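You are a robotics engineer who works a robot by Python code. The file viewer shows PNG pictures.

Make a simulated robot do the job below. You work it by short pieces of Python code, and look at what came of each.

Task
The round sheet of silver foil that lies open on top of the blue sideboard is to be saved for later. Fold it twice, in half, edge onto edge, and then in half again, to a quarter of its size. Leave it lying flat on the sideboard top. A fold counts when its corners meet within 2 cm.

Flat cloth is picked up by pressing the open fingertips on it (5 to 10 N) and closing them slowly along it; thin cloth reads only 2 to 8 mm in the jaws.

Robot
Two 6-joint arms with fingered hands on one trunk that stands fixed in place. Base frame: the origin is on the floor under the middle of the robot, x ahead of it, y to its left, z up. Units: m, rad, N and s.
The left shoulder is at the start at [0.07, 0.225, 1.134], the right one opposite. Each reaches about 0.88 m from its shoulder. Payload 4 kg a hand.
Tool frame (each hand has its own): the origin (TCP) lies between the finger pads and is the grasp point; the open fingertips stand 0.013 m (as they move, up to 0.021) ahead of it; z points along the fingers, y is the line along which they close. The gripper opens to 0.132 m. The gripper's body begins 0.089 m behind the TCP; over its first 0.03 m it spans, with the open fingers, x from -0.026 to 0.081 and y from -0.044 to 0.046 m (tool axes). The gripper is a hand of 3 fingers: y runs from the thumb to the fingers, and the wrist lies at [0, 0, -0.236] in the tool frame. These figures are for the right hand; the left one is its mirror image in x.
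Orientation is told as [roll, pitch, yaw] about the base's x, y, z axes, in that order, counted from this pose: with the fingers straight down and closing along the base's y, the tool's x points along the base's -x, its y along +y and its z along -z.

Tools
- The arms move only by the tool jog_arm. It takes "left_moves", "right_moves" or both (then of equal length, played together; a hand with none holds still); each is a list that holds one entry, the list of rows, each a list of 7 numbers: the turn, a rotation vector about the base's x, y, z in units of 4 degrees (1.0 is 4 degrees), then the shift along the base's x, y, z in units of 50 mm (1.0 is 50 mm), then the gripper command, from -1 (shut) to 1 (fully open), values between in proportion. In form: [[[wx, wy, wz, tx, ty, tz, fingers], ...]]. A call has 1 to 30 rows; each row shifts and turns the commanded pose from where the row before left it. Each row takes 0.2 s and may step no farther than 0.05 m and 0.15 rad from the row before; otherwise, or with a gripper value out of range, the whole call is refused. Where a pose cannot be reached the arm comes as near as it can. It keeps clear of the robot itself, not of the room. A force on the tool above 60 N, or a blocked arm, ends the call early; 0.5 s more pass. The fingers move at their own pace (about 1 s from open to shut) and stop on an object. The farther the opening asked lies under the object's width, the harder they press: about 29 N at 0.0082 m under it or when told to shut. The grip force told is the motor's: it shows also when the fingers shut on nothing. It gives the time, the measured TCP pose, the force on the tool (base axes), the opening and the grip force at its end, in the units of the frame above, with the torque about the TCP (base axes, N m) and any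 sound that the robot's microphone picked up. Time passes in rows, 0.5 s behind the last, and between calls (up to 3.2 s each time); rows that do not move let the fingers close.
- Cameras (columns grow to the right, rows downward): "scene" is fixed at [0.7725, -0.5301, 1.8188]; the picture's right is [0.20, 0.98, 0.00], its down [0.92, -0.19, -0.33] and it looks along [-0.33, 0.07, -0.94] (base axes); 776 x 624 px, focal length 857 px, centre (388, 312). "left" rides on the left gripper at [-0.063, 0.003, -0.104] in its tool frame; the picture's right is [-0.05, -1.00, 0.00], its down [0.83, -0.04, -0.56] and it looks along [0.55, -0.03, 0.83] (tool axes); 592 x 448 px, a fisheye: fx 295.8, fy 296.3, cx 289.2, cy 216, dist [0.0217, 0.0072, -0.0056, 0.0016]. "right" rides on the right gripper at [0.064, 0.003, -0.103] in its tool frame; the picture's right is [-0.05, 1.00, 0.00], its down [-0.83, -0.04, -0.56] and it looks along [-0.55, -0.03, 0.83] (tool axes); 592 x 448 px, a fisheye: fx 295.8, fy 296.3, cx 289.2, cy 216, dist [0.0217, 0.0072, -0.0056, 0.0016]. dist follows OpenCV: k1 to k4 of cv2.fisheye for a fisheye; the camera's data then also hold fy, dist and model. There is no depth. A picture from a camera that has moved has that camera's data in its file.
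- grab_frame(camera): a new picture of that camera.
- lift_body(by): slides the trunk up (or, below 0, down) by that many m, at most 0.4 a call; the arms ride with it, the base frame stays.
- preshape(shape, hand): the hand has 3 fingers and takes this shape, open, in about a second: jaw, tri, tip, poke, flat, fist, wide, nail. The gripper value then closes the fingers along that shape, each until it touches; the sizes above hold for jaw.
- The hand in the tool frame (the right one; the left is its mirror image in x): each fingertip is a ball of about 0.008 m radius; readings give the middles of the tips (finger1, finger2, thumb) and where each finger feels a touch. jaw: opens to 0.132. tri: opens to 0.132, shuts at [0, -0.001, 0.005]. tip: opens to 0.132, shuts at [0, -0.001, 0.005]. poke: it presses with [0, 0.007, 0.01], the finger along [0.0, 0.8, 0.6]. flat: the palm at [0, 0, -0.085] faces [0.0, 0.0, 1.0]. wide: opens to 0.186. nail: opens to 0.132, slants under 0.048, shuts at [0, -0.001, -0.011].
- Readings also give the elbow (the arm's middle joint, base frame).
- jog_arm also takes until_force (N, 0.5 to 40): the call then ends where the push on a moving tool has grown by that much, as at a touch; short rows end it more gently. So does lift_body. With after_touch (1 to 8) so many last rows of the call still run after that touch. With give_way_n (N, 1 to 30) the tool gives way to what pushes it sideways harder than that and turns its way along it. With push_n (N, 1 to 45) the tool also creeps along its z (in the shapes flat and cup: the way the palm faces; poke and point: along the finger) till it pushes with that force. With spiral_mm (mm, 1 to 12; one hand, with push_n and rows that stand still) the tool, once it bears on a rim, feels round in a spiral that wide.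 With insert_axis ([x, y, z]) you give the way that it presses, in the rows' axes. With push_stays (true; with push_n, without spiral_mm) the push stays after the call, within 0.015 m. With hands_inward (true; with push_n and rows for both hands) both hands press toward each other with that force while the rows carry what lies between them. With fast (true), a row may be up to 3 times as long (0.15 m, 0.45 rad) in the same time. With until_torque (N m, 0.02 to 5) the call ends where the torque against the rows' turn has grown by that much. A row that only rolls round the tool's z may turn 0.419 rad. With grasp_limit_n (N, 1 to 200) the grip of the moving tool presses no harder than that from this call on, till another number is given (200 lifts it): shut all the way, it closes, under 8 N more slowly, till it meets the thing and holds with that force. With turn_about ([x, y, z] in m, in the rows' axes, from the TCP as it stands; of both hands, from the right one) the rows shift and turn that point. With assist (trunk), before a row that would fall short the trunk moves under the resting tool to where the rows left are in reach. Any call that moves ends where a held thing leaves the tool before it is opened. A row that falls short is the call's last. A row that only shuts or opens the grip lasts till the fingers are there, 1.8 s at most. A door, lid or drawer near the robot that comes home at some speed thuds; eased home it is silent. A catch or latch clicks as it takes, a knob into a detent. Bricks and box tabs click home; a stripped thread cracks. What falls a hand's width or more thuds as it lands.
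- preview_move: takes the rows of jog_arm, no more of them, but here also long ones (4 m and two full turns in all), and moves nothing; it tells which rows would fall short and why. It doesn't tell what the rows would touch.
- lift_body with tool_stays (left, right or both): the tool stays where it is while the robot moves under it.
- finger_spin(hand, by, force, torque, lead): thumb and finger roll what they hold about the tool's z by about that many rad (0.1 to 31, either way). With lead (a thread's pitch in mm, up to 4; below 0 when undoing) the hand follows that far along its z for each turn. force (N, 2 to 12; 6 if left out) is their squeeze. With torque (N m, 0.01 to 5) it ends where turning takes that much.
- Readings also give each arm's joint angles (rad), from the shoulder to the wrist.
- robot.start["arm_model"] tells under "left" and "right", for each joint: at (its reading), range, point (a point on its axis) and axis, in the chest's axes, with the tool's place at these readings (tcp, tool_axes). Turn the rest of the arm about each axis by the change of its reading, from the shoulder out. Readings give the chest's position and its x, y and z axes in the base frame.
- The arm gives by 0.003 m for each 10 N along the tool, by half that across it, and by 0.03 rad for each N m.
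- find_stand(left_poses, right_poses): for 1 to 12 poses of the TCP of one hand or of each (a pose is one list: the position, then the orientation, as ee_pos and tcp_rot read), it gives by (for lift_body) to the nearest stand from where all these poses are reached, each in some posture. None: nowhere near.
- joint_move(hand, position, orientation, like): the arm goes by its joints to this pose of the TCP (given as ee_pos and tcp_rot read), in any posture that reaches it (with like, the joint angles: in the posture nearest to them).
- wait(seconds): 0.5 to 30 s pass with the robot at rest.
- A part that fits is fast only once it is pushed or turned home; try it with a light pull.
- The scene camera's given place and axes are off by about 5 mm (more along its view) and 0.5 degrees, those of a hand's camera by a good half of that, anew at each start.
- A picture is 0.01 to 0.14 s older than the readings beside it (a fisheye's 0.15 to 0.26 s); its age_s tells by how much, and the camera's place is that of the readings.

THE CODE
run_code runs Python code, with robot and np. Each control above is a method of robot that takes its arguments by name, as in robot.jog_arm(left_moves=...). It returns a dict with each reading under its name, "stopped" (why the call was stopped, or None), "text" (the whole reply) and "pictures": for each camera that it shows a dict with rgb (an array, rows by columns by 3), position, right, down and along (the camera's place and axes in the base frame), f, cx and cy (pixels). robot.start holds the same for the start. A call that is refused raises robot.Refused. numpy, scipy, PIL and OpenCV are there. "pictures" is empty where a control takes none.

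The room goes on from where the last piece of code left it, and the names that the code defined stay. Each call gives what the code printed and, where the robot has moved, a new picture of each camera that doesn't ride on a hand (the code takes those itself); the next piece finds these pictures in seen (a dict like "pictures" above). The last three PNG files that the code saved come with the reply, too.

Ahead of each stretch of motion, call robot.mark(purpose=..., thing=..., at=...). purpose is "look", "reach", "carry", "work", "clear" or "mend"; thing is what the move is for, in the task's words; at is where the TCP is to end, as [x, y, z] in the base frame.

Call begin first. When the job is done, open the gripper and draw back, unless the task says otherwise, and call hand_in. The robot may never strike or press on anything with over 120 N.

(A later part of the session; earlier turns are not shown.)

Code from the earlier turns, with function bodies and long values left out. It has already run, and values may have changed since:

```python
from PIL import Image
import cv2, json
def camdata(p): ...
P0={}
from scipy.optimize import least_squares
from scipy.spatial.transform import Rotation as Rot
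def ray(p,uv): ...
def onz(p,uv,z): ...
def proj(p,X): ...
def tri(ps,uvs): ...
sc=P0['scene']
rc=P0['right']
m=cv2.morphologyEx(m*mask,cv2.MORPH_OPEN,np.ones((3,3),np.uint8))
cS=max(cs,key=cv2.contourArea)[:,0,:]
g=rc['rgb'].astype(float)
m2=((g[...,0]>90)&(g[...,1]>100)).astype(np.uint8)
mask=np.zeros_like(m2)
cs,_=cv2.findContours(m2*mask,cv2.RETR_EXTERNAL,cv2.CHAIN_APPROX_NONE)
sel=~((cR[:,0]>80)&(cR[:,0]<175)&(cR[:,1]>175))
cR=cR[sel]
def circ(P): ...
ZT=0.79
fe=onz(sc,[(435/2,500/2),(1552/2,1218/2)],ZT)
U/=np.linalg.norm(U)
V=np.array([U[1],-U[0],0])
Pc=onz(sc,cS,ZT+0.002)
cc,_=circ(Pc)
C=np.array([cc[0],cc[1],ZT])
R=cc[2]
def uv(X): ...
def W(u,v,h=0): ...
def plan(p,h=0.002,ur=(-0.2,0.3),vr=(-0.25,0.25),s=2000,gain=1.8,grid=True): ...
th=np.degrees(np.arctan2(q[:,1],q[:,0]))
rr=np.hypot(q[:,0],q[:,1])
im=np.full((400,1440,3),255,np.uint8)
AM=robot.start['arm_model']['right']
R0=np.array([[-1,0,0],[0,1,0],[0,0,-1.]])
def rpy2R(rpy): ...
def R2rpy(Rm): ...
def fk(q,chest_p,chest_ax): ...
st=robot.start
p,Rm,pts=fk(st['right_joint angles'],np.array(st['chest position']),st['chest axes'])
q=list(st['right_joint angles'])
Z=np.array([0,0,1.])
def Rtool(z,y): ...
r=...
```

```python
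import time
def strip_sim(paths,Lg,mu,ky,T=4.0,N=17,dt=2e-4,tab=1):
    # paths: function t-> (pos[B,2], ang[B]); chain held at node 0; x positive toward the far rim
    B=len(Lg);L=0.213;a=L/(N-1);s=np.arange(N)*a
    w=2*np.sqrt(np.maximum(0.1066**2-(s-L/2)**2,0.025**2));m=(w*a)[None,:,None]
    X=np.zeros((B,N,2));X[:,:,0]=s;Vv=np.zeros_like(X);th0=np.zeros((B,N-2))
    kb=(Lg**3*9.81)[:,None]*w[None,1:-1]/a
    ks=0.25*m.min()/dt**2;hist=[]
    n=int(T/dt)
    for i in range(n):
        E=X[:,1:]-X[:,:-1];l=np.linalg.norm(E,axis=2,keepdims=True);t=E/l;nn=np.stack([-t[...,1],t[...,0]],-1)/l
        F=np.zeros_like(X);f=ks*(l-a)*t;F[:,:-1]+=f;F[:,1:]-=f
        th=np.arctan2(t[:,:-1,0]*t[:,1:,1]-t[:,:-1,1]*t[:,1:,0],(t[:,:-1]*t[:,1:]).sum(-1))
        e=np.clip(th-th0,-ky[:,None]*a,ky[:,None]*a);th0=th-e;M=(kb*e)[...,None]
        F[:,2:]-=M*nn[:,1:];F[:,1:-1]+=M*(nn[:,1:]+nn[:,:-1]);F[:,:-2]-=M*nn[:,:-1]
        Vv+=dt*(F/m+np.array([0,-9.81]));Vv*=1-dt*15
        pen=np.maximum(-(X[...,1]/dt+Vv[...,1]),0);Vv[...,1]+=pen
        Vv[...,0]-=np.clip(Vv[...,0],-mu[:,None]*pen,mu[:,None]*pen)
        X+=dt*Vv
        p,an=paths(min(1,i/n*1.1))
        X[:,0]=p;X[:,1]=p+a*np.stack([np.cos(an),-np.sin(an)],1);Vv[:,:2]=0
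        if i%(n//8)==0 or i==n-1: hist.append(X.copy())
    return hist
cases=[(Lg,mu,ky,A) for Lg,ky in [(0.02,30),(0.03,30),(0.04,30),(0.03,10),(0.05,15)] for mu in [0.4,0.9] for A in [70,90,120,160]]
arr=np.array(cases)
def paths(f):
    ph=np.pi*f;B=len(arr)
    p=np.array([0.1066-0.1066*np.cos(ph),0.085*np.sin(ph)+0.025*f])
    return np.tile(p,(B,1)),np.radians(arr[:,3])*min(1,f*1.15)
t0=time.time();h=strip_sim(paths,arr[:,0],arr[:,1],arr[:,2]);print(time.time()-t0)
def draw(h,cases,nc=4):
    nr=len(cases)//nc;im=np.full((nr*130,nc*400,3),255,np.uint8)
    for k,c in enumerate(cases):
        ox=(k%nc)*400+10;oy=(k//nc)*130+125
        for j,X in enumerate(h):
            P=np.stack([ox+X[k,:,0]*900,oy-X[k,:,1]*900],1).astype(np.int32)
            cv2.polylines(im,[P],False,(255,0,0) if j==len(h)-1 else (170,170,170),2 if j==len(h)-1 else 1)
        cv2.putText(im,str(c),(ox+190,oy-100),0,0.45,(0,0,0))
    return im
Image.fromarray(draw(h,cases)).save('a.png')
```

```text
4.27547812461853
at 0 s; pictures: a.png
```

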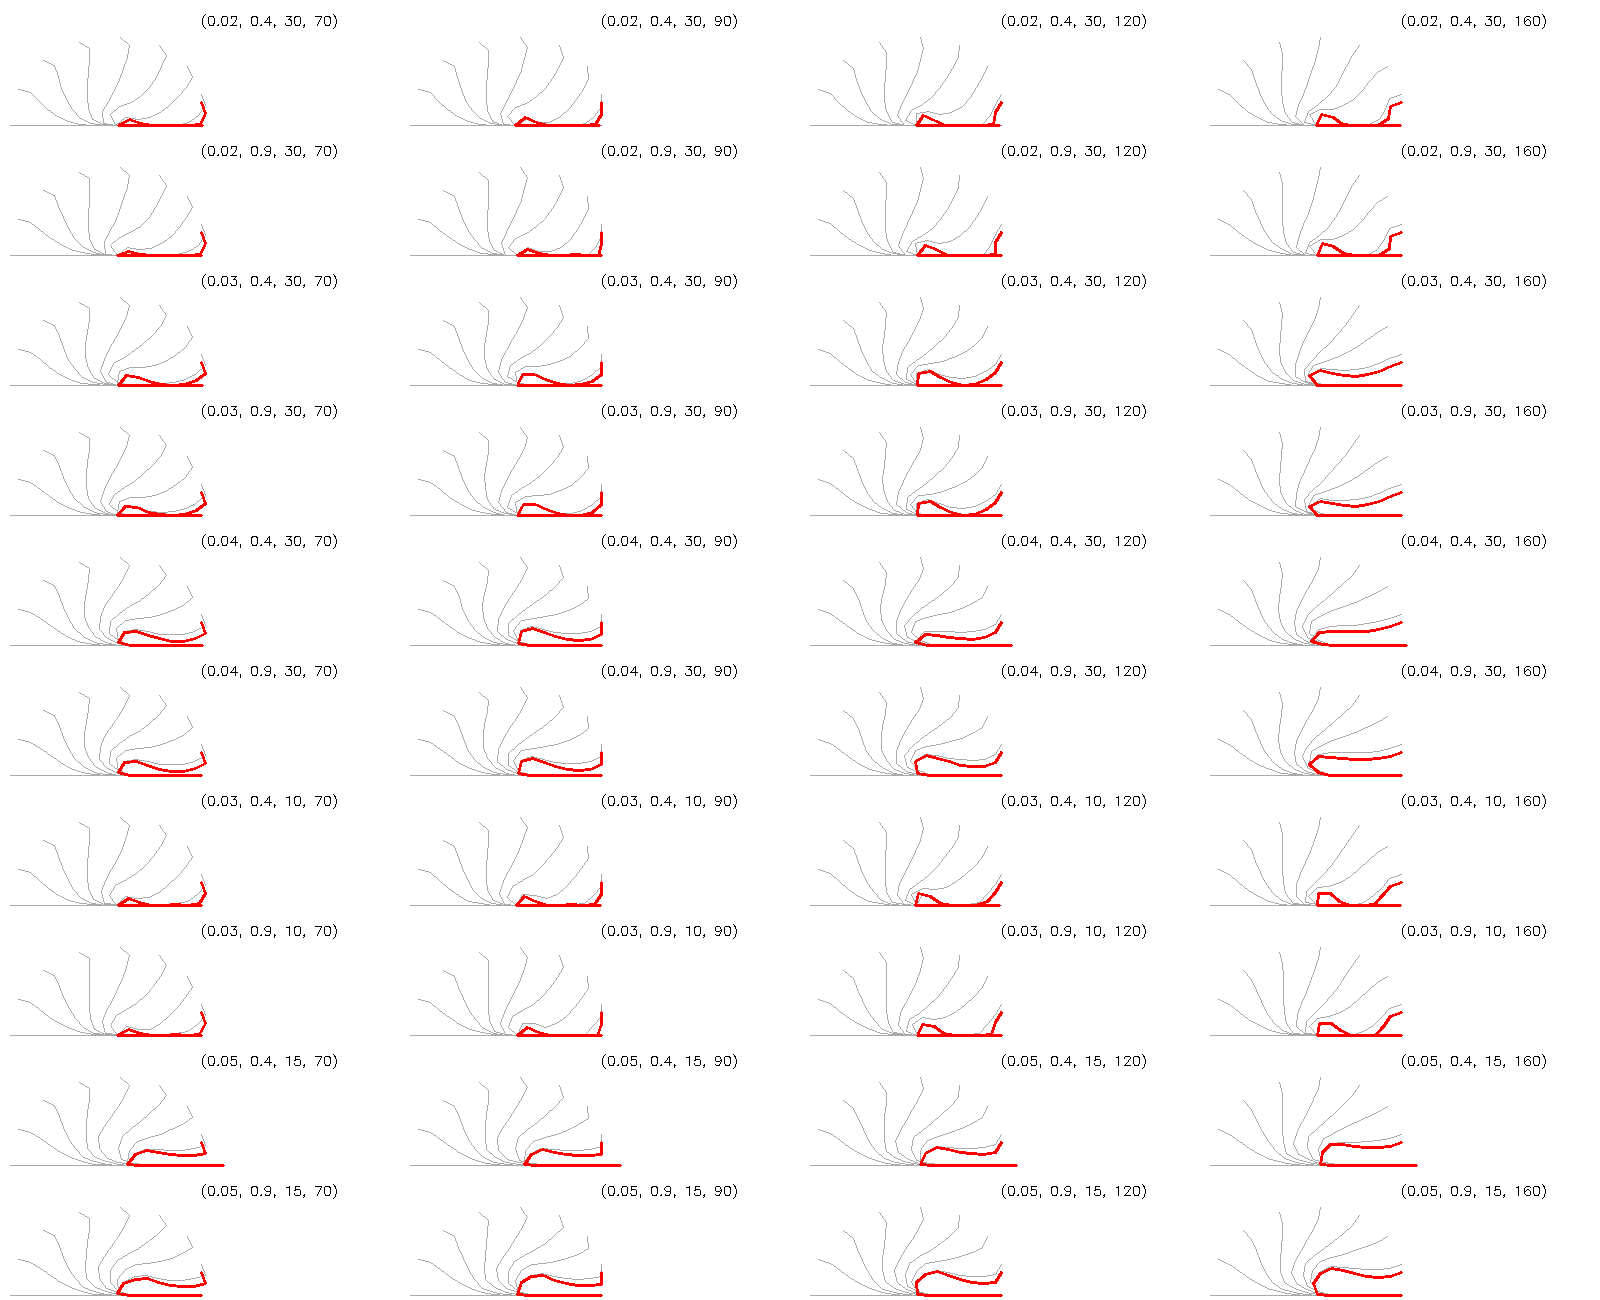

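```python
from scipy.spatial.transform import Slerp
from scipy.interpolate import CubicSpline, PchipInterpolator
ST={'r':robot.start}
def cur():
    r=ST['r'];return np.array(r['right_ee_pos']),rpy2R(r['right_tcp_rot'])
def show(r):
    ST['r']=r;p,Rm=cur()
    f=np.array(r['right_wrist_force'])
    print('t',r['time'],'stop',r['stopped'],'uvh',uv(p)[0],'rpy',np.round(np.degrees(r['right_tcp_rot']),1),'F(uvz)',np.round([f@U,f@V,f[2]],1),'T',r['right_torque'],'w',r['right_width'],'gf',r['right_grasp_force'])
    print('  tips',r['right_fingertips'],'q',r['right_joint angles'],'elbow',uv(np.array(r['right_elbow']))[0],'chest',r.get('chest position'))
    extra={k:v for k,v in r.items() if k not in robot.start and k not in('text','pictures')}
    if extra: print('  ',extra)
def gv(w): return float(np.clip(2*w/0.132-1,-1,1))
def rows_from(poses,start=None):
    p0,Ra=start if start is not None else cur();rows=[]
    for p,Rb,w in poses:
        rv=Rot.from_matrix(Rb@Ra.T).as_rotvec();d=np.array(p)-p0
        assert np.linalg.norm(rv)<0.1499 and np.linalg.norm(d)<0.0499,(np.linalg.norm(rv),np.linalg.norm(d))
        rows.append([float(x) for x in np.r_[rv/np.radians(4),d/0.05,gv(w)]]);p0,Ra=np.array(p),Rb
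    return rows
def smooth(keys,n,ease=True):
    # keys: list of (pos,R,width), the first being the start; one flowing path through them
    P=np.array([k[0] for k in keys]);Rs=Rot.from_matrix([k[1] for k in keys]);Ws=np.array([k[2] for k in keys])
    ds=[max(np.linalg.norm(P[i+1]-P[i]),(Rs[i+1]*Rs[i].inv()).magnitude()*0.2,1e-4) for i in range(len(P)-1)]
    s=np.r_[0,np.cumsum(ds)];s/=s[-1];t=np.arange(1,n+1)/n
    if ease: t=0.5*t+0.5*(1-np.cos(np.pi*t))/2
    t=np.clip(t,0,1)
    Pi=PchipInterpolator(s,P)(t);Ri=Slerp(s,Rs)(t).as_matrix();Wi=np.interp(t,s,Ws)
    return list(zip(Pi,Ri,Wi))
def pics(names=('right',),scale=2,gain=1.4):
    out={}
    for c in names:
        p=robot.grab_frame(camera=c)['pictures'][c];out[c]=p
        if scale: Image.fromarray(np.clip(p['rgb']*gain,0,255).astype(np.uint8)).resize((p['rgb'].shape[1]*scale,p['rgb'].shape[0]*scale),Image.LANCZOS).save(f'{c}.png')
    return out
robot.mark(purpose='reach',thing='silver foil',at=list(W(0.014,-0.032,0.015)))
r=robot.preshape(shape='tip',hand='right');show(r)
pp=pics()
```

```text
t 0.9 stop None uvh [ 0.0369 -0.198   0.1327] rpy [-0.9  3.4  0.3] F(uvz) [0.1 0.4 0.6] T [0.0, -0.02, 0.02] w 0.1321 gf 0.0
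  tips [[0.0118, 0.0734, 0.0041], [-0.0119, 0.0738, 0.005], [0.0001, -0.0753, 0.0036]] q [2.985, 1.223, 0.0, 1.878, 1.855, 1.361, 1.864] elbow [-0.2278 -0.3736  0.4482] chest [0.0218, -0.0006, 1.1337]
at 1 s; pictures: scene, right.png
```

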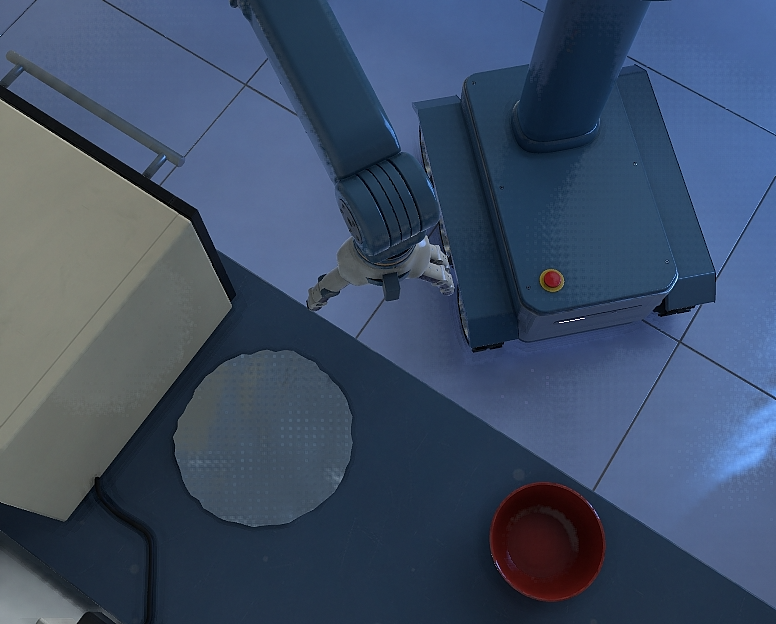

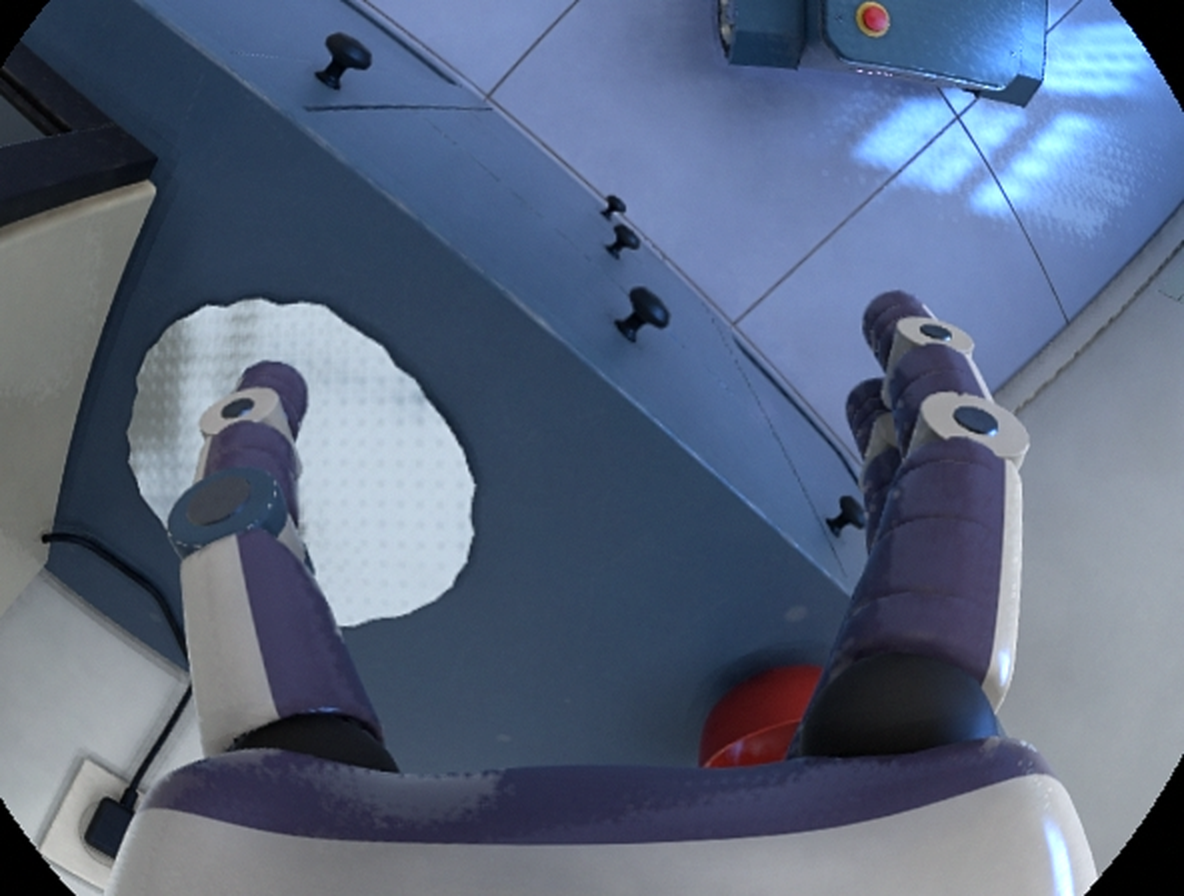

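```python
CP0=np.array(robot.start['chest position']);CA0=robot.start['chest axes']
TILT=Rot.from_rotvec([0,0.0191,0]).as_matrix()
def fkt(q,dz=0):
    p,Rm,pts=fk(q,CP0+np.array([0,0,dz]),CA0);return TILT@p,TILT@Rm,[TILT@x for x in pts]
idx=[0,1,3,4,5,6];lo=np.array([AM['range'][i][0] for i in idx]);hi=np.array([AM['range'][i][1] for i in idx])
def ik(p,Rm,q0,dz=0):
    def f(x):
        q=np.zeros(7);q[idx]=x;pp,RR,_=fkt(q,dz)
        return np.r_[(pp-p)*5,Rot.from_matrix(RR@Rm.T).as_rotvec(),1e-3*(x-np.array(q0)[idx])]
    r=least_squares(f,np.clip(np.array(q0)[idx],lo+1e-4,hi-1e-4),bounds=(lo,hi));q=np.zeros(7);q[idx]=r.x
    return q,np.linalg.norm(r.fun[:3])/5,np.linalg.norm(r.fun[3:6])
def boxd(P,lo_,hi_): return np.linalg.norm(np.maximum(np.maximum(np.array(lo_)-P,P-np.array(hi_)),0),axis=1).min()
def check(poses,q0=None,dz=0,every=1):
    q=np.array(ST['r']['right_joint angles'] if q0 is None else q0)
    for i,(p,Rm,w) in enumerate(poses):
        q,ep,er=ik(p,Rm,q,dz);_,_,pts=fkt(q,dz)
        seg=uv(np.array([pts[3]+(pts[5]-pts[3])*t for t in np.linspace(0,1,15)]+[pts[5]+(p-pts[5])*t for t in np.linspace(0,.6,8)]))
        do=min(boxd(seg,(-0.6,-0.127,0),(-0.127,0.21,0.27)),boxd(seg,(-0.6,-0.19,0.18),(-0.155,-0.12,0.25)))
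        if i%every==0 or i==len(poses)-1: print(i,uv(p)[0],np.round(q[idx],2),'err',round(ep,4),round(er,3),'elb',np.round(uv(pts[3])[0],2),'wr',np.round(uv(pts[5])[0],2),'oven',round(do,3))
    return q
def dirv(deg): return V*np.cos(np.radians(deg))+U*np.sin(np.radians(deg))  # heading: 0 = into the top, + = toward the bowl
def rot(axis,deg): return Rot.from_rotvec(np.array(axis)/np.linalg.norm(axis)*np.radians(deg)).as_matrix()
p0,Ra=cur()
Rd=Rtool(-Z,-dirv(-70))
uc,vc=0.05,-0.11
q=check(smooth([(p0,Ra,.132),(W(0.014,-0.032,0.015),Rd,.04)],4))
q=check(smooth([(W(0.014,-0.032,0.015),Rd,.04),(W(uc+0.014,vc-0.032,0.015),Rd,.04)],3),q)
d1=dirv(-48);Rg=Rtool(d1,-Z);Cn=W(uc,vc)
print('to grasp');q=check(smooth([(W(uc+0.014,vc-0.032,0.015),Rd,.04),(Cn-d1*0.15+Z*0.03,rot(np.cross(Z,d1),30)@Rg,.04),(Cn-d1*0.1,Rg,.04)],10),q)
ax=np.cross(Z,d1)
print('fold1');q1=check([(Cn-d1*0.1*np.cos(a)+Z*(0.085*np.sin(a)+0.02*a/np.pi),rot(ax,100*a/np.pi)@Rg,0) for a in np.linspace(0,np.pi,10)],q)
d2=dirv(42);ax2=np.cross(Z,d2)
for hd,sg in [(0,-1),(0,1),(20,-1)]:
    Rg2=Rtool(dirv(hd),sg*Z)
    print('grasp2',hd,sg);q=check(smooth([(Cn+Z*0.05,Rd,.04),(Cn-d2*0.1,Rg2,.04)],6),q1,dz=-0.05,every=2)
    print('fold2');check([(Cn-d2*0.1*np.cos(a)+Z*(0.085*np.sin(a)+0.02*a/np.pi),rot(ax2,130*a/np.pi)@Rg2,0) for a in np.linspace(0,np.pi,8)],q,dz=-0.05)
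```

```text
0.015 ] [2.21 0.87 1.25 2.51 0.86 1.69] err 0.0 0.0 elb [-0.07 -0.3   0.44] wr [ 0.03 -0.06  0.25] oven 0.131
1 [ 0.0494 -0.1099  0.015 ] [2.34 0.9  1.49 2.31 0.8  1.92] err 0.0 0.0 elb [-0.09 -0.31  0.46] wr [ 0.05 -0.11  0.25] oven 0.148
2 [ 0.064 -0.142  0.015] [2.4  0.91 1.63 2.19 0.78 2.07] err 0.0 0.0 elb [-0.1  -0.31  0.47] wr [ 0.06 -0.14  0.25] oven 0.164
to grasp
0 [ 0.0827 -0.1559  0.0188] [2.38 0.78 1.7  2.13 0.74 2.22] err 0.0 0.0 elb [-0.06 -0.32  0.48] wr [ 0.1  -0.17  0.25] oven 0.206
1 [ 0.1047 -0.172   0.0228] [2.34 0.59 1.76 2.08 0.71 2.39] err 0.0 0.0 elb [-0.   -0.33  0.5 ] wr [ 0.15 -0.2   0.25] oven 0.256
2 [ 0.1264 -0.1873  0.0263] [2.28 0.36 1.79 2.07 0.72 2.53] err 0.0 0.0 elb [ 0.07 -0.35  0.51] wr [ 0.2  -0.24  0.24] oven 0.294
3 [ 0.1441 -0.1994  0.0286] [2.22 0.14 1.79 2.07 0.77 2.64] err 0.0 0.0 elb [ 0.13 -0.38  0.51] wr [ 0.25 -0.28  0.23] oven 0.329
4 [ 0.1558 -0.207   0.0297] [ 2.14 -0.04  1.75  2.06  0.87  2.71] err 0.0 0.0 elb [ 0.18 -0.41  0.48] wr [ 0.28 -0.31  0.2 ] oven 0.356
5 [ 0.161  -0.2101  0.03  ] [ 2.04 -0.15  1.69  2.01  1.01  2.77] err 0.0 0.0 elb [ 0.22 -0.43  0.45] wr [ 0.31 -0.34  0.16] oven 0.372
6 [ 0.1595 -0.2084  0.028 ] [ 1.92 -0.2   1.61  1.95  1.19  2.82] err 0.0 0.0 elb [ 0.23 -0.44  0.42] wr [ 0.32 -0.35  0.12] oven 0.377
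7 [ 0.1493 -0.199   0.0188] [ 1.78 -0.18  1.5   1.87  1.37  2.87] err 0.0 0.0 elb [ 0.23 -0.42  0.37] wr [ 0.32 -0.35  0.08] oven 0.369
8 [ 0.136  -0.1871  0.0082] [ 1.65 -0.13  1.38  1.78  1.51  2.89] err 0.0 0.0 elb [ 0.23 -0.41  0.33] wr [ 0.31 -0.34  0.03] oven 0.355
9 [ 0.1243 -0.1769  0.    ] [ 1.55 -0.09  1.28  1.71  1.61  2.89] err 0.0 0.0 elb [ 0.22 -0.4   0.3 ] wr [ 0.3  -0.34 -0.  ] oven 0.341
fold1
0 [ 0.1243 -0.1769  0.    ] [ 1.55 -0.09  1.28  1.71  1.61  2.89] err 0.0 0.0 elb [ 0.22 -0.4   0.3 ] wr [ 0.3  -0.34 -0.  ] oven 0.341
1 [ 0.1198 -0.1729  0.0313] [ 1.79 -0.08  1.53  1.75  1.4   2.9 ] err 0.0 0.0 elb [ 0.21 -0.4   0.38] wr [ 0.29 -0.33  0.08] oven 0.334
2 [ 0.1069 -0.1613  0.0591] [2.   0.01 1.7  1.73 1.22 2.84] err 0.0 0.0 elb [ 0.19 -0.39  0.44] wr [ 0.27 -0.31  0.15] oven 0.313
3 [ 0.0872 -0.1435  0.0803] [2.18 0.18 1.8  1.68 1.09 2.73] err 0.0 0.0 elb [ 0.13 -0.37  0.5 ] wr [ 0.23 -0.28  0.21] oven 0.282
4 [ 0.0629 -0.1216  0.0926] [2.33 0.42 1.82 1.63 1.03 2.54] err 0.0 0.0 elb [ 0.05 -0.35  0.52] wr [ 0.19 -0.23  0.26] oven 0.243
5 [ 0.0371 -0.0984  0.0948] [2.45 0.66 1.76 1.65 1.   2.28] err 0.0 0.0 elb [-0.04 -0.33  0.52] wr [ 0.14 -0.19  0.29] oven 0.204
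6 [ 0.0128 -0.0765  0.0869] [2.51 0.86 1.63 1.76 0.99 1.98] err 0.0 0.0 elb [-0.09 -0.33  0.49] wr [ 0.08 -0.14  0.3 ] oven 0.168
7 [-0.0069 -0.0587  0.0702] [2.48 0.96 1.44 1.99 0.97 1.65] err 0.0 0.0 elb [-0.12 -0.32  0.47] wr [ 0.03 -0.09  0.3 ] oven 0.135
8 [-0.0198 -0.0471  0.0468] [2.34 0.99 1.21 2.37 0.98 1.28] err 0.0 0.0 elb [-0.11 -0.31  0.44] wr [-0.02 -0.05  0.28] oven 0.101
9 [-0.0243 -0.0431  0.02  ] [2.08 0.95 0.93 2.83 1.09 0.93] err 0.0 0.0 elb [-0.09 -0.29  0.4 ] wr [-0.05 -0.02  0.25] oven 0.067
grasp2 0 -1
0 [ 0.0422 -0.1187  0.0442] [2.67 0.98 1.73 1.85 0.99 2.18] err 0.0 0.0 elb [-0.14 -0.34  0.44] wr [ 0.07 -0.16  0.28] oven 0.165
2 [ 0.0165 -0.1472  0.025 ] [2.58 1.11 2.23 0.76 1.33 2.71] err 0.0 0.0 elb [-0.16 -0.33  0.4 ] wr [ 0.08 -0.31  0.19] oven 0.17
4 [-0.0091 -0.1756  0.0058] [1.92 0.92 2.28 0.05 1.91 3.  ] err 0.0005 0.003 elb [-0.07 -0.29  0.33] wr [ 0.01 -0.41  0.05] oven 0.149
5 [-0.0169 -0.1843  0.    ] [ 1.79  1.02  2.22 -0.26  2.01  2.84] err 0.0064 0.053 elb [-0.1  -0.29  0.3 ] wr [-0.03 -0.42  0.01] oven 0.123
fold2
0 [-0.0169 -0.1843  0.    ] [ 1.79  1.02  2.22 -0.26  2.01  2.84] err 0.0064 0.053 elb [-0.1  -0.29  0.3 ] wr [-0.03 -0.42  0.01] oven 0.123
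1 [-0.0103 -0.177   0.0397] [ 2.28  1.57  2.39 -0.38  1.72  1.96] err 0.0078 0.046 elb [-0.25 -0.36  0.27] wr [ 0.01 -0.41  0.08] oven 0.176
2 [ 0.0083 -0.1563  0.0722] [2.67 1.57 2.41 0.14 1.69 1.49] err 0.012 0.071 elb [-0.24 -0.36  0.28] wr [ 0.06 -0.37  0.17] oven 0.171
3 [ 0.0351 -0.1265  0.0914] [2.76 1.13 2.25 0.76 1.4  1.4 ] err 0.0 0.0 elb [-0.18 -0.34  0.41] wr [ 0.09 -0.31  0.24] oven 0.185
4 [ 0.0649 -0.0935  0.0943] [2.55 0.6  1.92 1.38 1.03 1.13] err 0.0 0.0 elb [-0.03 -0.35  0.49] wr [ 0.15 -0.23  0.26] oven 0.227
5 [ 0.0917 -0.0637  0.0807] [2.29 0.39 1.49 1.91 1.05 0.56] err 0.0 0.0 elb [ 0.06 -0.35  0.46] wr [ 0.22 -0.16  0.26] oven 0.268
6 [ 0.1103 -0.043   0.054 ] [1.95 0.28 0.96 2.21 1.32 0.08] err 0.0 0.0 elb [ 0.12 -0.33  0.37] wr [ 0.27 -0.1   0.22] oven 0.302
7 [ 0.1169 -0.0357  0.02  ] [ 1.47  0.23  0.19  2.31  1.69 -0.39] err 0.0084 0.049 elb [ 0.14 -0.34  0.23] wr [ 0.3  -0.07  0.16] oven 0.318
grasp2 0 1
0 [ 0.0422 -0.1187  0.0442] [2.97 1.4  1.72 1.69 1.16 2.34] err 0.0016 0.009 elb [-0.23 -0.35  0.34] wr [ 0.01 -0.15  0.28] oven 0.094
2 [ 0.0165 -0.1472  0.025 ] [2.97 1.59 1.81 1.28 0.98 3.  ] err 0.0829 0.434 elb [-0.24 -0.36  0.28] wr [ 0.01 -0.17  0.22] oven 0.087
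4 [-0.0091 -0.1756  0.0058] [ 2.06  1.57  2.25  2.43 -1.59  2.18] err 0.0046 0.027 elb [-0.25 -0.37  0.27] wr [-0.04 -0.41  0.03] oven 0.177
5 [-0.0169 -0.1843  0.    ] [ 2.38  2.3   2.19  2.07 -1.28  1.89] err 0.0 0.0 elb [-0.29 -0.53  0.12] wr [-0.02 -0.42  0.  ] oven 0.188
fold2
0 [-0.0169 -0.1843  0.    ] [ 2.38  2.3   2.19  2.07 -1.28  1.89] err 0.0 0.0 elb [-0.29 -0.53  0.12] wr [-0.02 -0.42  0.  ] oven 0.188
1 [-0.0103 -0.177   0.0397] [ 2.28  1.57  2.39  2.77 -1.72  1.96] err 0.0079 0.047 elb [-0.25 -0.36  0.27] wr [ 0.01 -0.41  0.08] oven 0.176
2 [ 0.0083 -0.1563  0.0722] [ 2.82  2.13  2.39  2.86 -1.72  0.97] err 0.0174 0.132 elb [-0.24 -0.43  0.12] wr [ 0.07 -0.38  0.15] oven 0.198
3 [ 0.0351 -0.1265  0.0914] [ 2.97  2.25  2.33  2.86 -1.74  0.56] err 0.0295 0.261 elb [-0.22 -0.44  0.09] wr [ 0.08 -0.36  0.16] oven 0.203
4 [ 0.0649 -0.0935  0.0943] [ 2.97  2.25  2.27  2.86 -1.68  0.34] err 0.0623 0.467 elb [-0.21 -0.44  0.09] wr [ 0.08 -0.34  0.15] oven 0.209
5 [ 0.0917 -0.0637  0.0807] [ 2.97  2.27  2.2   2.86 -1.63  0.1 ] err 0.0959 0.651 elb [-0.21 -0.44  0.08] wr [ 0.08 -0.33  0.13] oven 0.218
6 [ 0.1103 -0.043   0.054 ] [ 2.97  2.3   2.14  2.86 -1.62 -0.17] err 0.1257 0.796 elb [-0.21 -0.45  0.08] wr [ 0.08 -0.31  0.12] oven 0.226
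7 [ 0.1169 -0.0357  0.02  ] [ 2.97  2.34  2.09  2.86 -1.65 -0.46] err 0.1481 0.895 elb [-0.21 -0.45  0.07] wr [ 0.08 -0.31  0.1 ] oven 0.228
grasp2 20 -1
0 [ 0.0422 -0.1187  0.0442] [2.71 1.04 1.76 1.78 1.   2.18] err 0.0 0.0 elb [-0.16 -0.34  0.43] wr [ 0.06 -0.16  0.28] oven 0.159
2 [ 0.0165 -0.1472  0.025 ] [2.75 1.57 2.28 0.45 1.49 2.32] err 0.0101 0.059 elb [-0.24 -0.36  0.28] wr [ 0.06 -0.32  0.18] oven 0.157
4 [-0.0091 -0.1756  0.0058] [ 2.04  1.57  2.23 -0.75  1.56  2.49] err 0.0095 0.056 elb [-0.25 -0.37  0.27] wr [-0.04 -0.41  0.02] oven 0.175
5 [-0.0169 -0.1843  0.    ] [ 1.9   1.57  2.11 -1.04  1.58  2.52] err 0.0045 0.027 elb [-0.25 -0.37  0.26] wr [-0.09 -0.41 -0.01] oven 0.167
fold2
0 [-0.0169 -0.1843  0.    ] [ 1.9   1.57  2.11 -1.04  1.58  2.52] err 0.0045 0.027 elb [-0.25 -0.37  0.26] wr [-0.09 -0.41 -0.01] oven 0.167
1 [-0.0103 -0.177   0.0397] [ 2.13  1.57  2.31 -0.65  1.57  2.1 ] err 0.0382 0.225 elb [-0.25 -0.37  0.27] wr [-0.02 -0.41  0.05] oven 0.178
2 [ 0.0083 -0.1563  0.0722] [2.72 1.57 2.39 0.21 1.54 1.45] err 0.0464 0.272 elb [-0.24 -0.36  0.28] wr [ 0.06 -0.36  0.18] oven 0.169
3 [ 0.0351 -0.1265  0.0914] [2.97 1.37 2.16 0.91 1.31 1.03] err 0.0238 0.134 elb [-0.22 -0.35  0.35] wr [ 0.07 -0.27  0.27] oven 0.155
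4 [ 0.0649 -0.0935  0.0943] [2.76 0.92 1.87 1.53 0.96 0.7 ] err 0.0 0.0 elb [-0.14 -0.35  0.46] wr [ 0.09 -0.2   0.31] oven 0.203
5 [ 0.0917 -0.0637  0.0807] [2.37 0.54 1.38 2.22 1.02 0.19] err 0.0 0.0 elb [ 0.01 -0.34  0.46] wr [ 0.16 -0.11  0.3 ] oven 0.248
6 [ 0.1103 -0.043   0.054 ] [ 1.89  0.38  0.67  2.55  1.45 -0.21] err 0.0 0.0 elb [ 0.09 -0.32  0.35] wr [ 0.23 -0.04  0.26] oven 0.285
7 [ 0.1169 -0.0357  0.02  ] [ 1.54  0.32  0.19  2.58  1.74 -0.43] err 0.0244 0.14 elb [ 0.11 -0.32  0.25] wr [ 0.26 -0.04  0.2 ] oven 0.3
at 1 s; pictures: none, as the robot has not moved
```

```python
def jog(poses,**kw):
    r=robot.jog_arm(right_moves=[rows_from(poses)],**kw);show(r);return r
p0,Ra=cur();Rd=Rtool(-Z,U)
tgt=W(0.0124,-0.0273,0.028)
poses=smooth([(p0,Ra,.132),(W(0.02,-0.07,0.075),rot(Z,10)@Rd,.055),(tgt,Rd,.04)],11)
print(robot.preview_move(right_moves=[rows_from(poses)])['text'])
robot.mark(purpose='reach',thing='silver foil',at=list(W(0.0124,-0.0273,0.015)))
r=jog(poses)
poses=[(tgt-Z*0.003*(i+1),Rd,.04) for i in range(8)]
r=jog(poses,until_force=2.5)
print(r['text'])
pp=pics()
```

```text
every row is in reach
right fingertips at the last pose, as now bent (base frame): [[0.574, -0.547, 0.813], [0.591, -0.564, 0.813], [0.476, -0.66, 0.814]]
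t 4.2 stop None uvh [ 0.0133 -0.0293  0.0273] rpy [  0.1  -0.4 -45.3] F(uvz) [ 0.6 -0.8 -0.9] T [0.0, -0.02, -0.02] w 0.0386 gf 0.0
  tips [[0.0123, 0.0278, 0.0046], [-0.0123, 0.0278, 0.006], [-0.0002, -0.0293, 0.0037]] q [2.124, 0.846, 0.0, 1.049, 2.655, 0.948, 1.887] elbow [-0.076  -0.3109  0.4326] chest [0.0217, -0.0006, 1.1337]
   {"right joints allow a turn about the tool's z of": [1.047, -4.712]}
t 5.3 stop stopped in row 3 (right hand): the force on the tool changed by as much as was asked; the commanded pose now lies on the row's line, as far along as the tool got uvh [ 0.0117 -0.0257  0.0247] rpy [ -0.1   0.1 -45.6] F(uvz) [ 0.1 -0.  -0.2] T [0.0, -0.03, 0.01] w 0.0392 gf 0.1
  tips [[0.0123, 0.0278, 0.0046], [-0.0123, 0.0278, 0.006], [-0.0002, -0.0293, 0.0037]] q [2.093, 0.836, 0.0, 1.009, 2.691, 0.965, 1.862] elbow [-0.0722 -0.3114  0.4273] chest [0.0219, -0.0007, 1.1337]
   {"right joints allow a turn about the tool's z of": [1.047, -4.712], 'stopped in row 3 (right hand)': "the force on the tool changed by as much as was asked; the commanded pose now lies on the row's line, as far along as the tool got"}
time: 5.3
left_ee_pos: [0.6602, 0.2247, 1.0303]
left_tcp_rot: [0.0, 0.002, 0.002]
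left_wrist_force: [0.2, 0.2, -0.4]
left_torque: [0.06, -0.01, -0.05]
left_width: 0.1319
left_grasp_force: 0.0
left_shape: jaw
left_fingertips: [[-0.0114, 0.0746, 0.005], [0.012, 0.074, 0.0043], [0.0001, -0.0752, 0.0042]]
left_joint angles: [2.34, 0.0, 0.0, 1.045, 0.0, -1.278, 1.573]
left_elbow: [0.3235, 0.2263, 1.3368]
right_ee_pos: [0.5309, -0.6091, 0.8147]
right_tcp_rot: [-0.001, 0.002, -0.795]
right_wrist_force: [0.1, 0.1, -0.2]
right_torque: [0.0, -0.03, 0.01]
right_width: 0.0392
right_grasp_force: 0.1
right_shape: tip
right_fingertips: [[0.0123, 0.0278, 0.0046], [-0.0123, 0.0278, 0.006], [-0.0002, -0.0293, 0.0037]]
right_joint angles: [2.093, 0.836, 0.0, 1.009, 2.691, 0.965, 1.862]
right_elbow: [0.2705, -0.4647, 1.2173]
right joints allow a turn about the tool's z of: [1.047, -4.712]
trunk travel left (down, up): [-0.667, 0.173]
chest position: [0.0219, -0.0007, 1.1337]
chest axes: [[0.9998, -0.0002, -0.0193], [0.0002, 1.0, 0.0], [0.0193, 0.0, 0.9998]]
stopped in row 3 (right hand): the force on the tool changed by as much as was asked; the commanded pose now lies on the row's line, as far along as the tool got
at 5 s; pictures: scene, right.png
```

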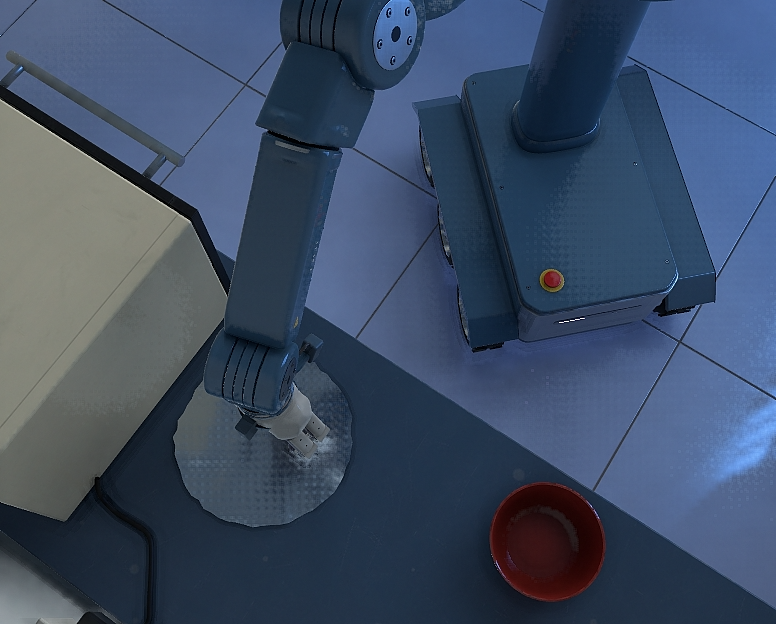

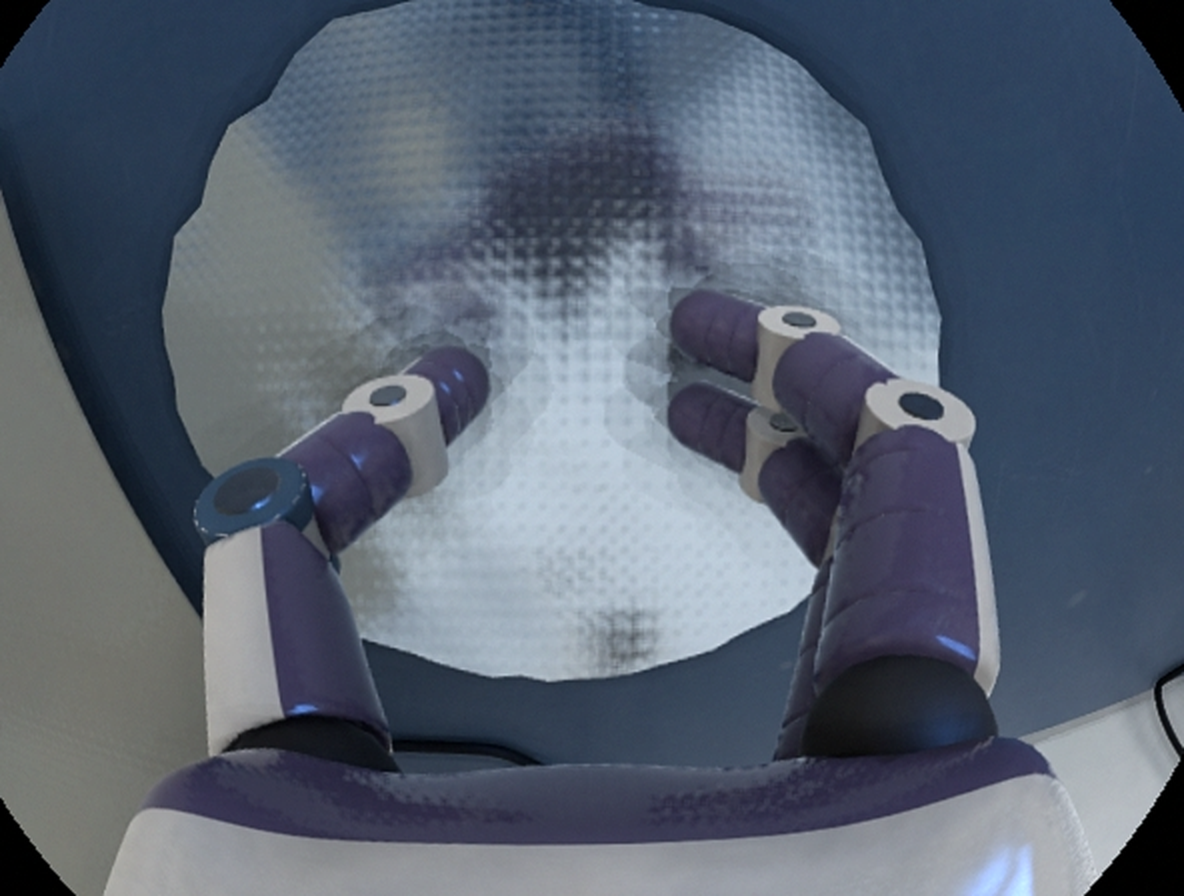

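```python
p1=pp['right']
Image.fromarray(np.hstack([plan(p1,gain=1.3,ur=(-0.15,0.15),vr=(-0.15,0.15),s=2500),plan(sc,ur=(-0.15,0.15),vr=(-0.15,0.15),s=2500)])).save('a.png')
pts1=np.array([(229,125),(175,238),(868,125),(921,239),(941,315),(548,681),(163,320),(655,672),(330,15)])/2
for z in [0.786,0.79,0.794,0.798,0.802]:
    print(z,circ(onz(p1,pts1,z)),circ(onz(sc,cS,z)))
```

```text
0.786 (array([ 0.5429, -0.6358,  0.1153]), np.float64(0.0017)) (array([ 0.5392, -0.6362,  0.1072]), np.float64(0.0016))
0.79 (array([ 0.5413, -0.6335,  0.1118]), np.float64(0.0016)) (array([ 0.5401, -0.6358,  0.1068]), np.float64(0.0016))
0.794 (array([ 0.5396, -0.6312,  0.1083]), np.float64(0.0016)) (array([ 0.541 , -0.6354,  0.1063]), np.float64(0.0016))
0.798 (array([ 0.538 , -0.6289,  0.1048]), np.float64(0.0015)) (array([ 0.5419, -0.635 ,  0.1059]), np.float64(0.0016))
0.802 (array([ 0.5363, -0.6266,  0.1013]), np.float64(0.0015)) (array([ 0.5428, -0.6346,  0.1055]), np.float64(0.0016))
at 5 s; pictures: a.png
```

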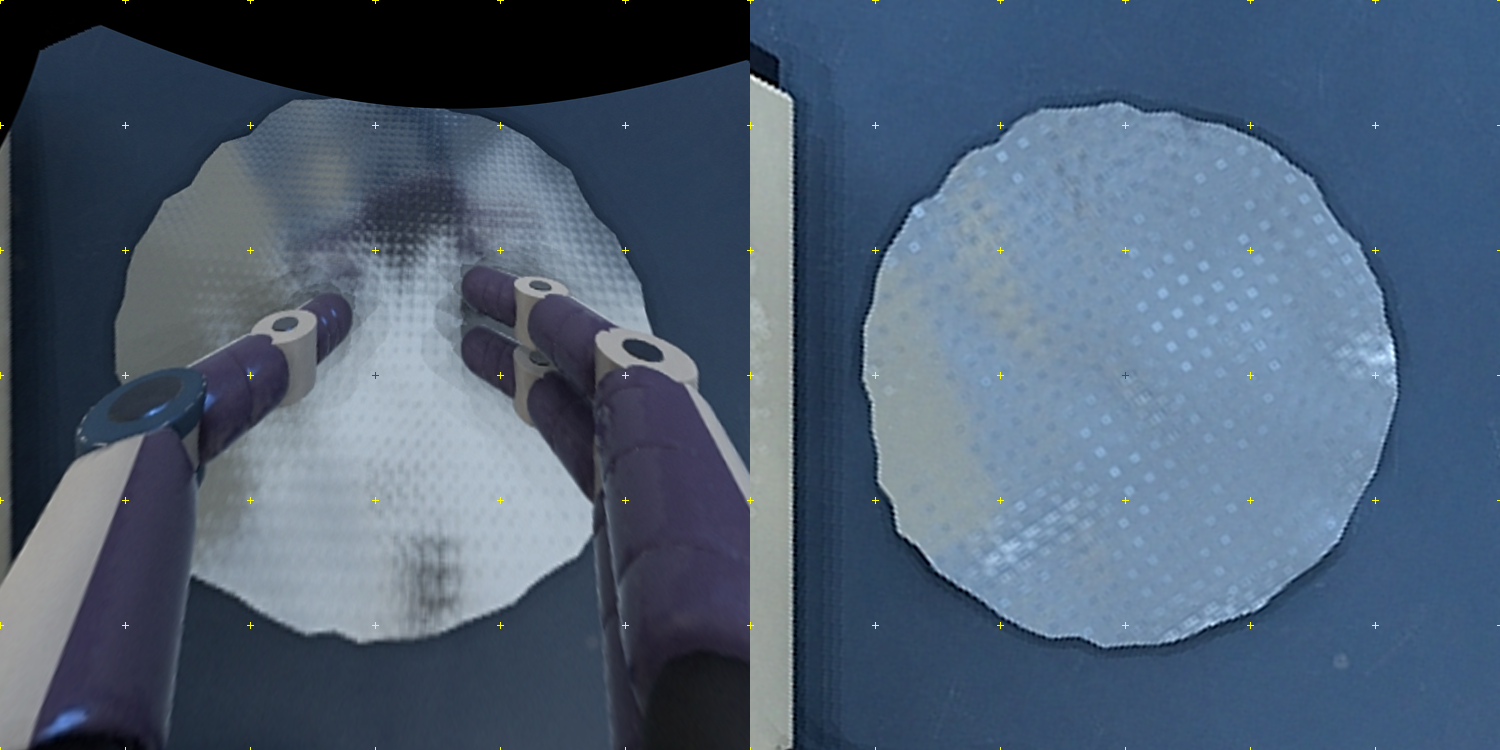

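```python
def still(n,w): return [[0,0,0,0,0,0,gv(w)] for _ in range(n)]
r=robot.jog_arm(right_moves=[still(4,.04)],push_n=3);show(r)
```

```text
t 6.3 stop None uvh [ 0.0117 -0.0261  0.0243] rpy [ -0.1   0.  -45.6] F(uvz) [-0.3 -0.1  3.9] T [-0.03, 0.0, -0.01] w 0.0393 gf 0.1
  tips [[0.0123, 0.0278, 0.0046], [-0.0123, 0.0278, 0.006], [-0.0002, -0.0293, 0.0037]] q [2.091, 0.838, 0.0, 1.011, 2.693, 0.962, 1.862] elbow [-0.0722 -0.3114  0.4273] chest [0.0214, -0.0003, 1.1338]
   {'left_mean force': [-0.06, -0.04, -0.03], 'right_mean force': [-0.12, -0.01, 2.53], "right joints allow a turn about the tool's z of": [1.047, -4.712]}
at 6 s; pictures: scene
```

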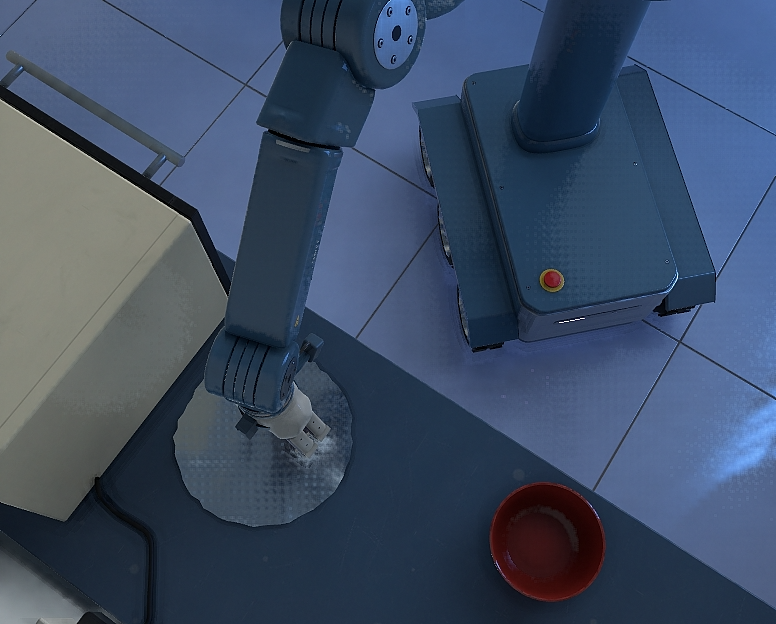

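```python
p0,Ra=cur()
D=(0.05*U-0.11*V)
robot.mark(purpose='carry',thing='silver foil',at=list(p0+D))
poses=smooth([(p0,Ra,.04),(p0+D*0.72,Ra,.04)],9)
r=jog(poses,push_n=3)
pp=pics(('right',));s1=robot.grab_frame(camera='scene')['pictures']['scene']
Image.fromarray(plan(s1,h=0.005)).save('a.png')
```

```text
t 8.5 stop None uvh [ 0.0483 -0.1048  0.0248] rpy [  0.1  -0.1 -45.7] F(uvz) [-1.2  0.8  3.8] T [0.04, -0.04, 0.0] w 0.0401 gf 0.1
  tips [[0.0121, 0.0272, 0.0057], [-0.0123, 0.0278, 0.006], [-0.0002, -0.0293, 0.0037]] q [2.358, 0.902, 0.0, 1.473, 2.311, 0.829, 2.264] elbow [-0.1088 -0.3295  0.4643] chest [0.0213, -0.0003, 1.1337]
   {'right_touch': [[0.0122, 0.0272, 0.0149], None, None], "right joints allow a turn about the tool's z of": [0.698, -5.061]}
at 8 s; pictures: scene, right.png, a.png
```

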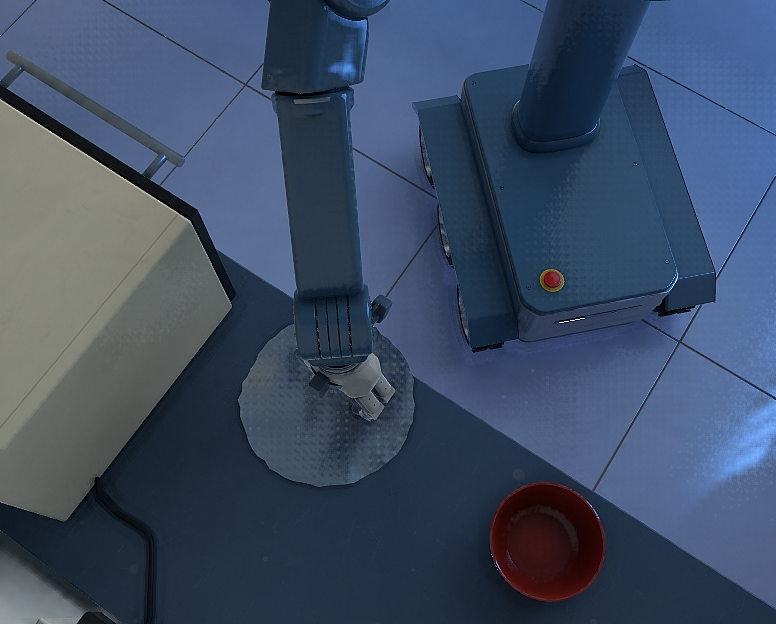

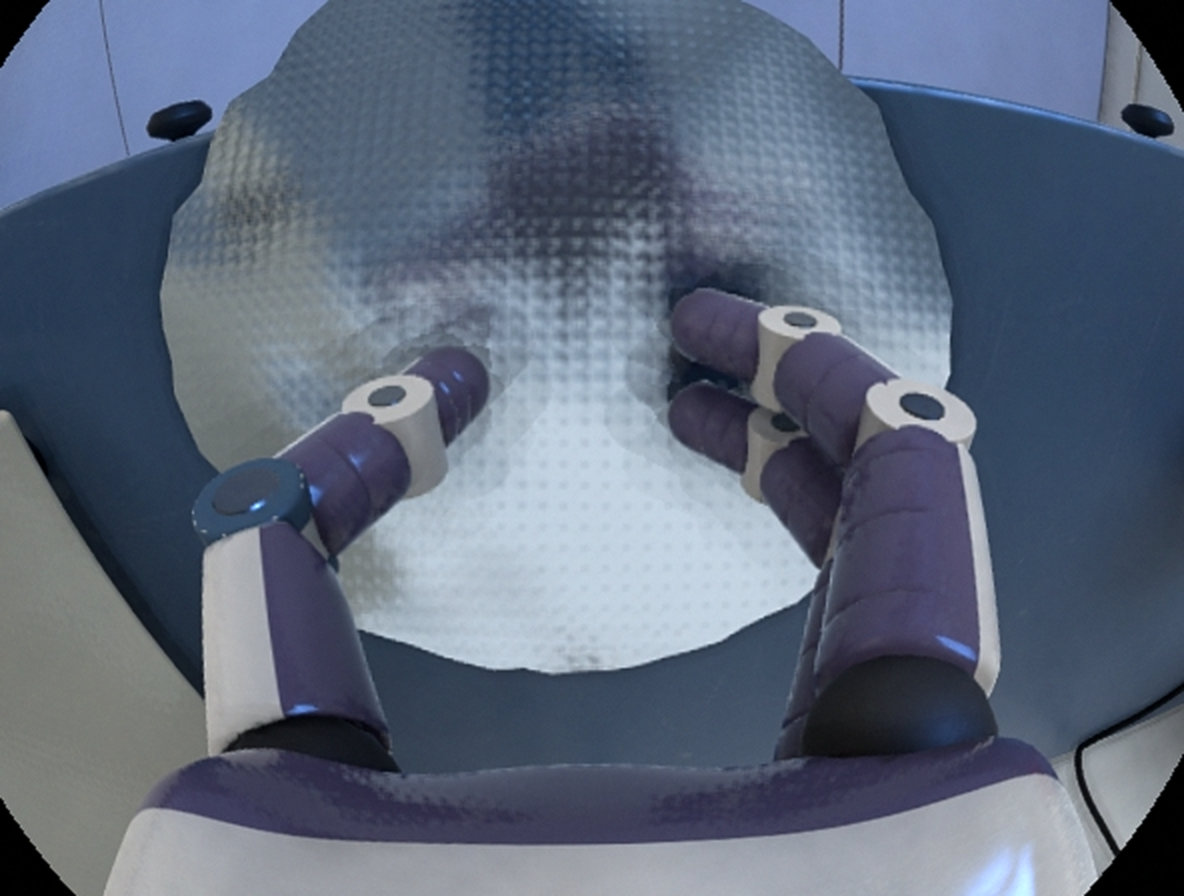

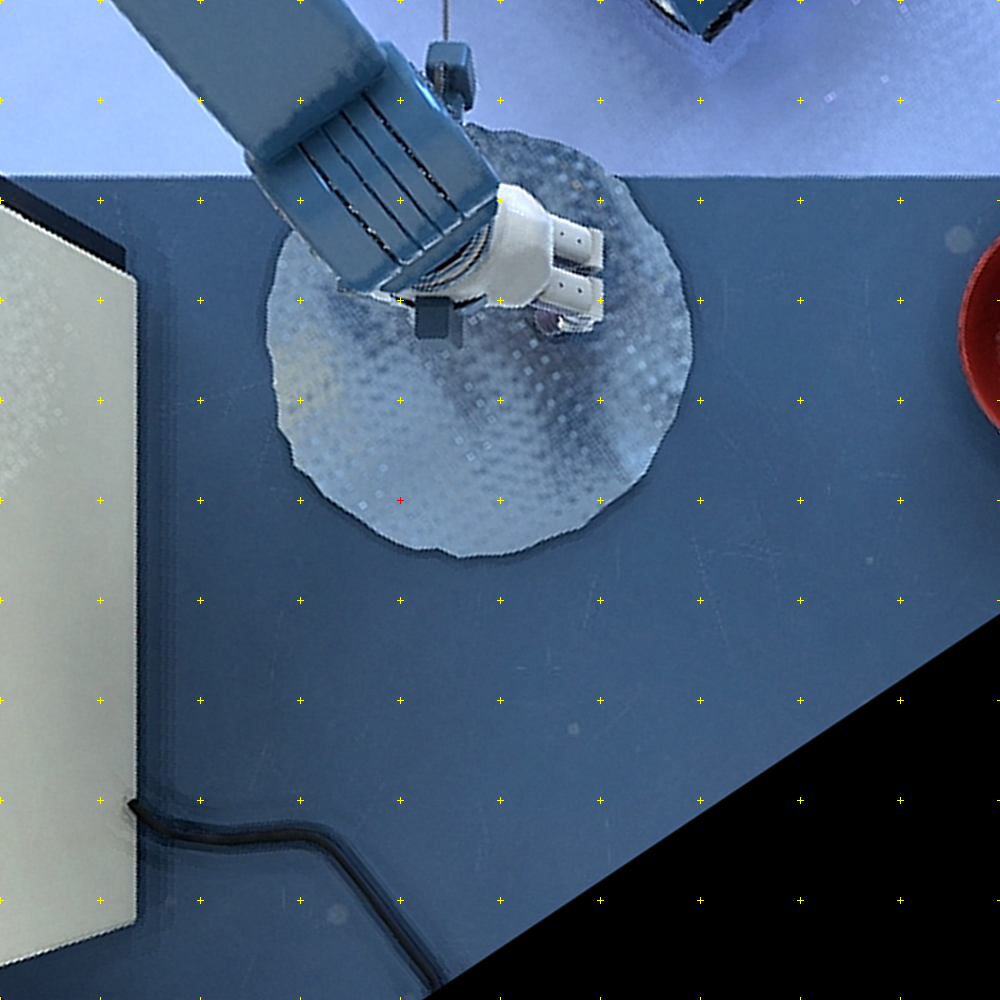

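```python
p0,Ra=cur()
D=(0.012*U-0.032*V)
poses=smooth([(p0,Ra,.04),(p0+D,Ra,.04)],5)
r=jog(poses,push_n=3)
pp=pics(('right',));s1=robot.grab_frame(camera='scene')['pictures']['scene']
kw=dict(ur=(-0.1,0.2),vr=(-0.26,0.04),s=2500)
Image.fromarray(np.hstack([plan(s1,h=0.007,**kw),plan(pp['right'],h=0.007,gain=1.3,**kw)])).save('a.png')
```

```text
t 10.0 stop None uvh [ 0.0593 -0.1363  0.0251] rpy [  0.1  -0.1 -45.7] F(uvz) [-0.5  1.2  4. ] T [0.05, -0.06, -0.02] w 0.0404 gf 0.1
  tips [[0.0122, 0.0284, 0.0053], [-0.0123, 0.0278, 0.006], [-0.0002, -0.0293, 0.0037]] q [2.429, 0.927, 0.0, 1.616, 2.18, 0.81, 2.419] elbow [-0.1227 -0.3362  0.4722] chest [0.0215, -0.0005, 1.1337]
   {'right_touch': [[0.0113, 0.0276, 0.0152], None, None], "right joints allow a turn about the tool's z of": [0.698, -5.236]}
at 10 s; pictures: scene, right.png, a.png
```

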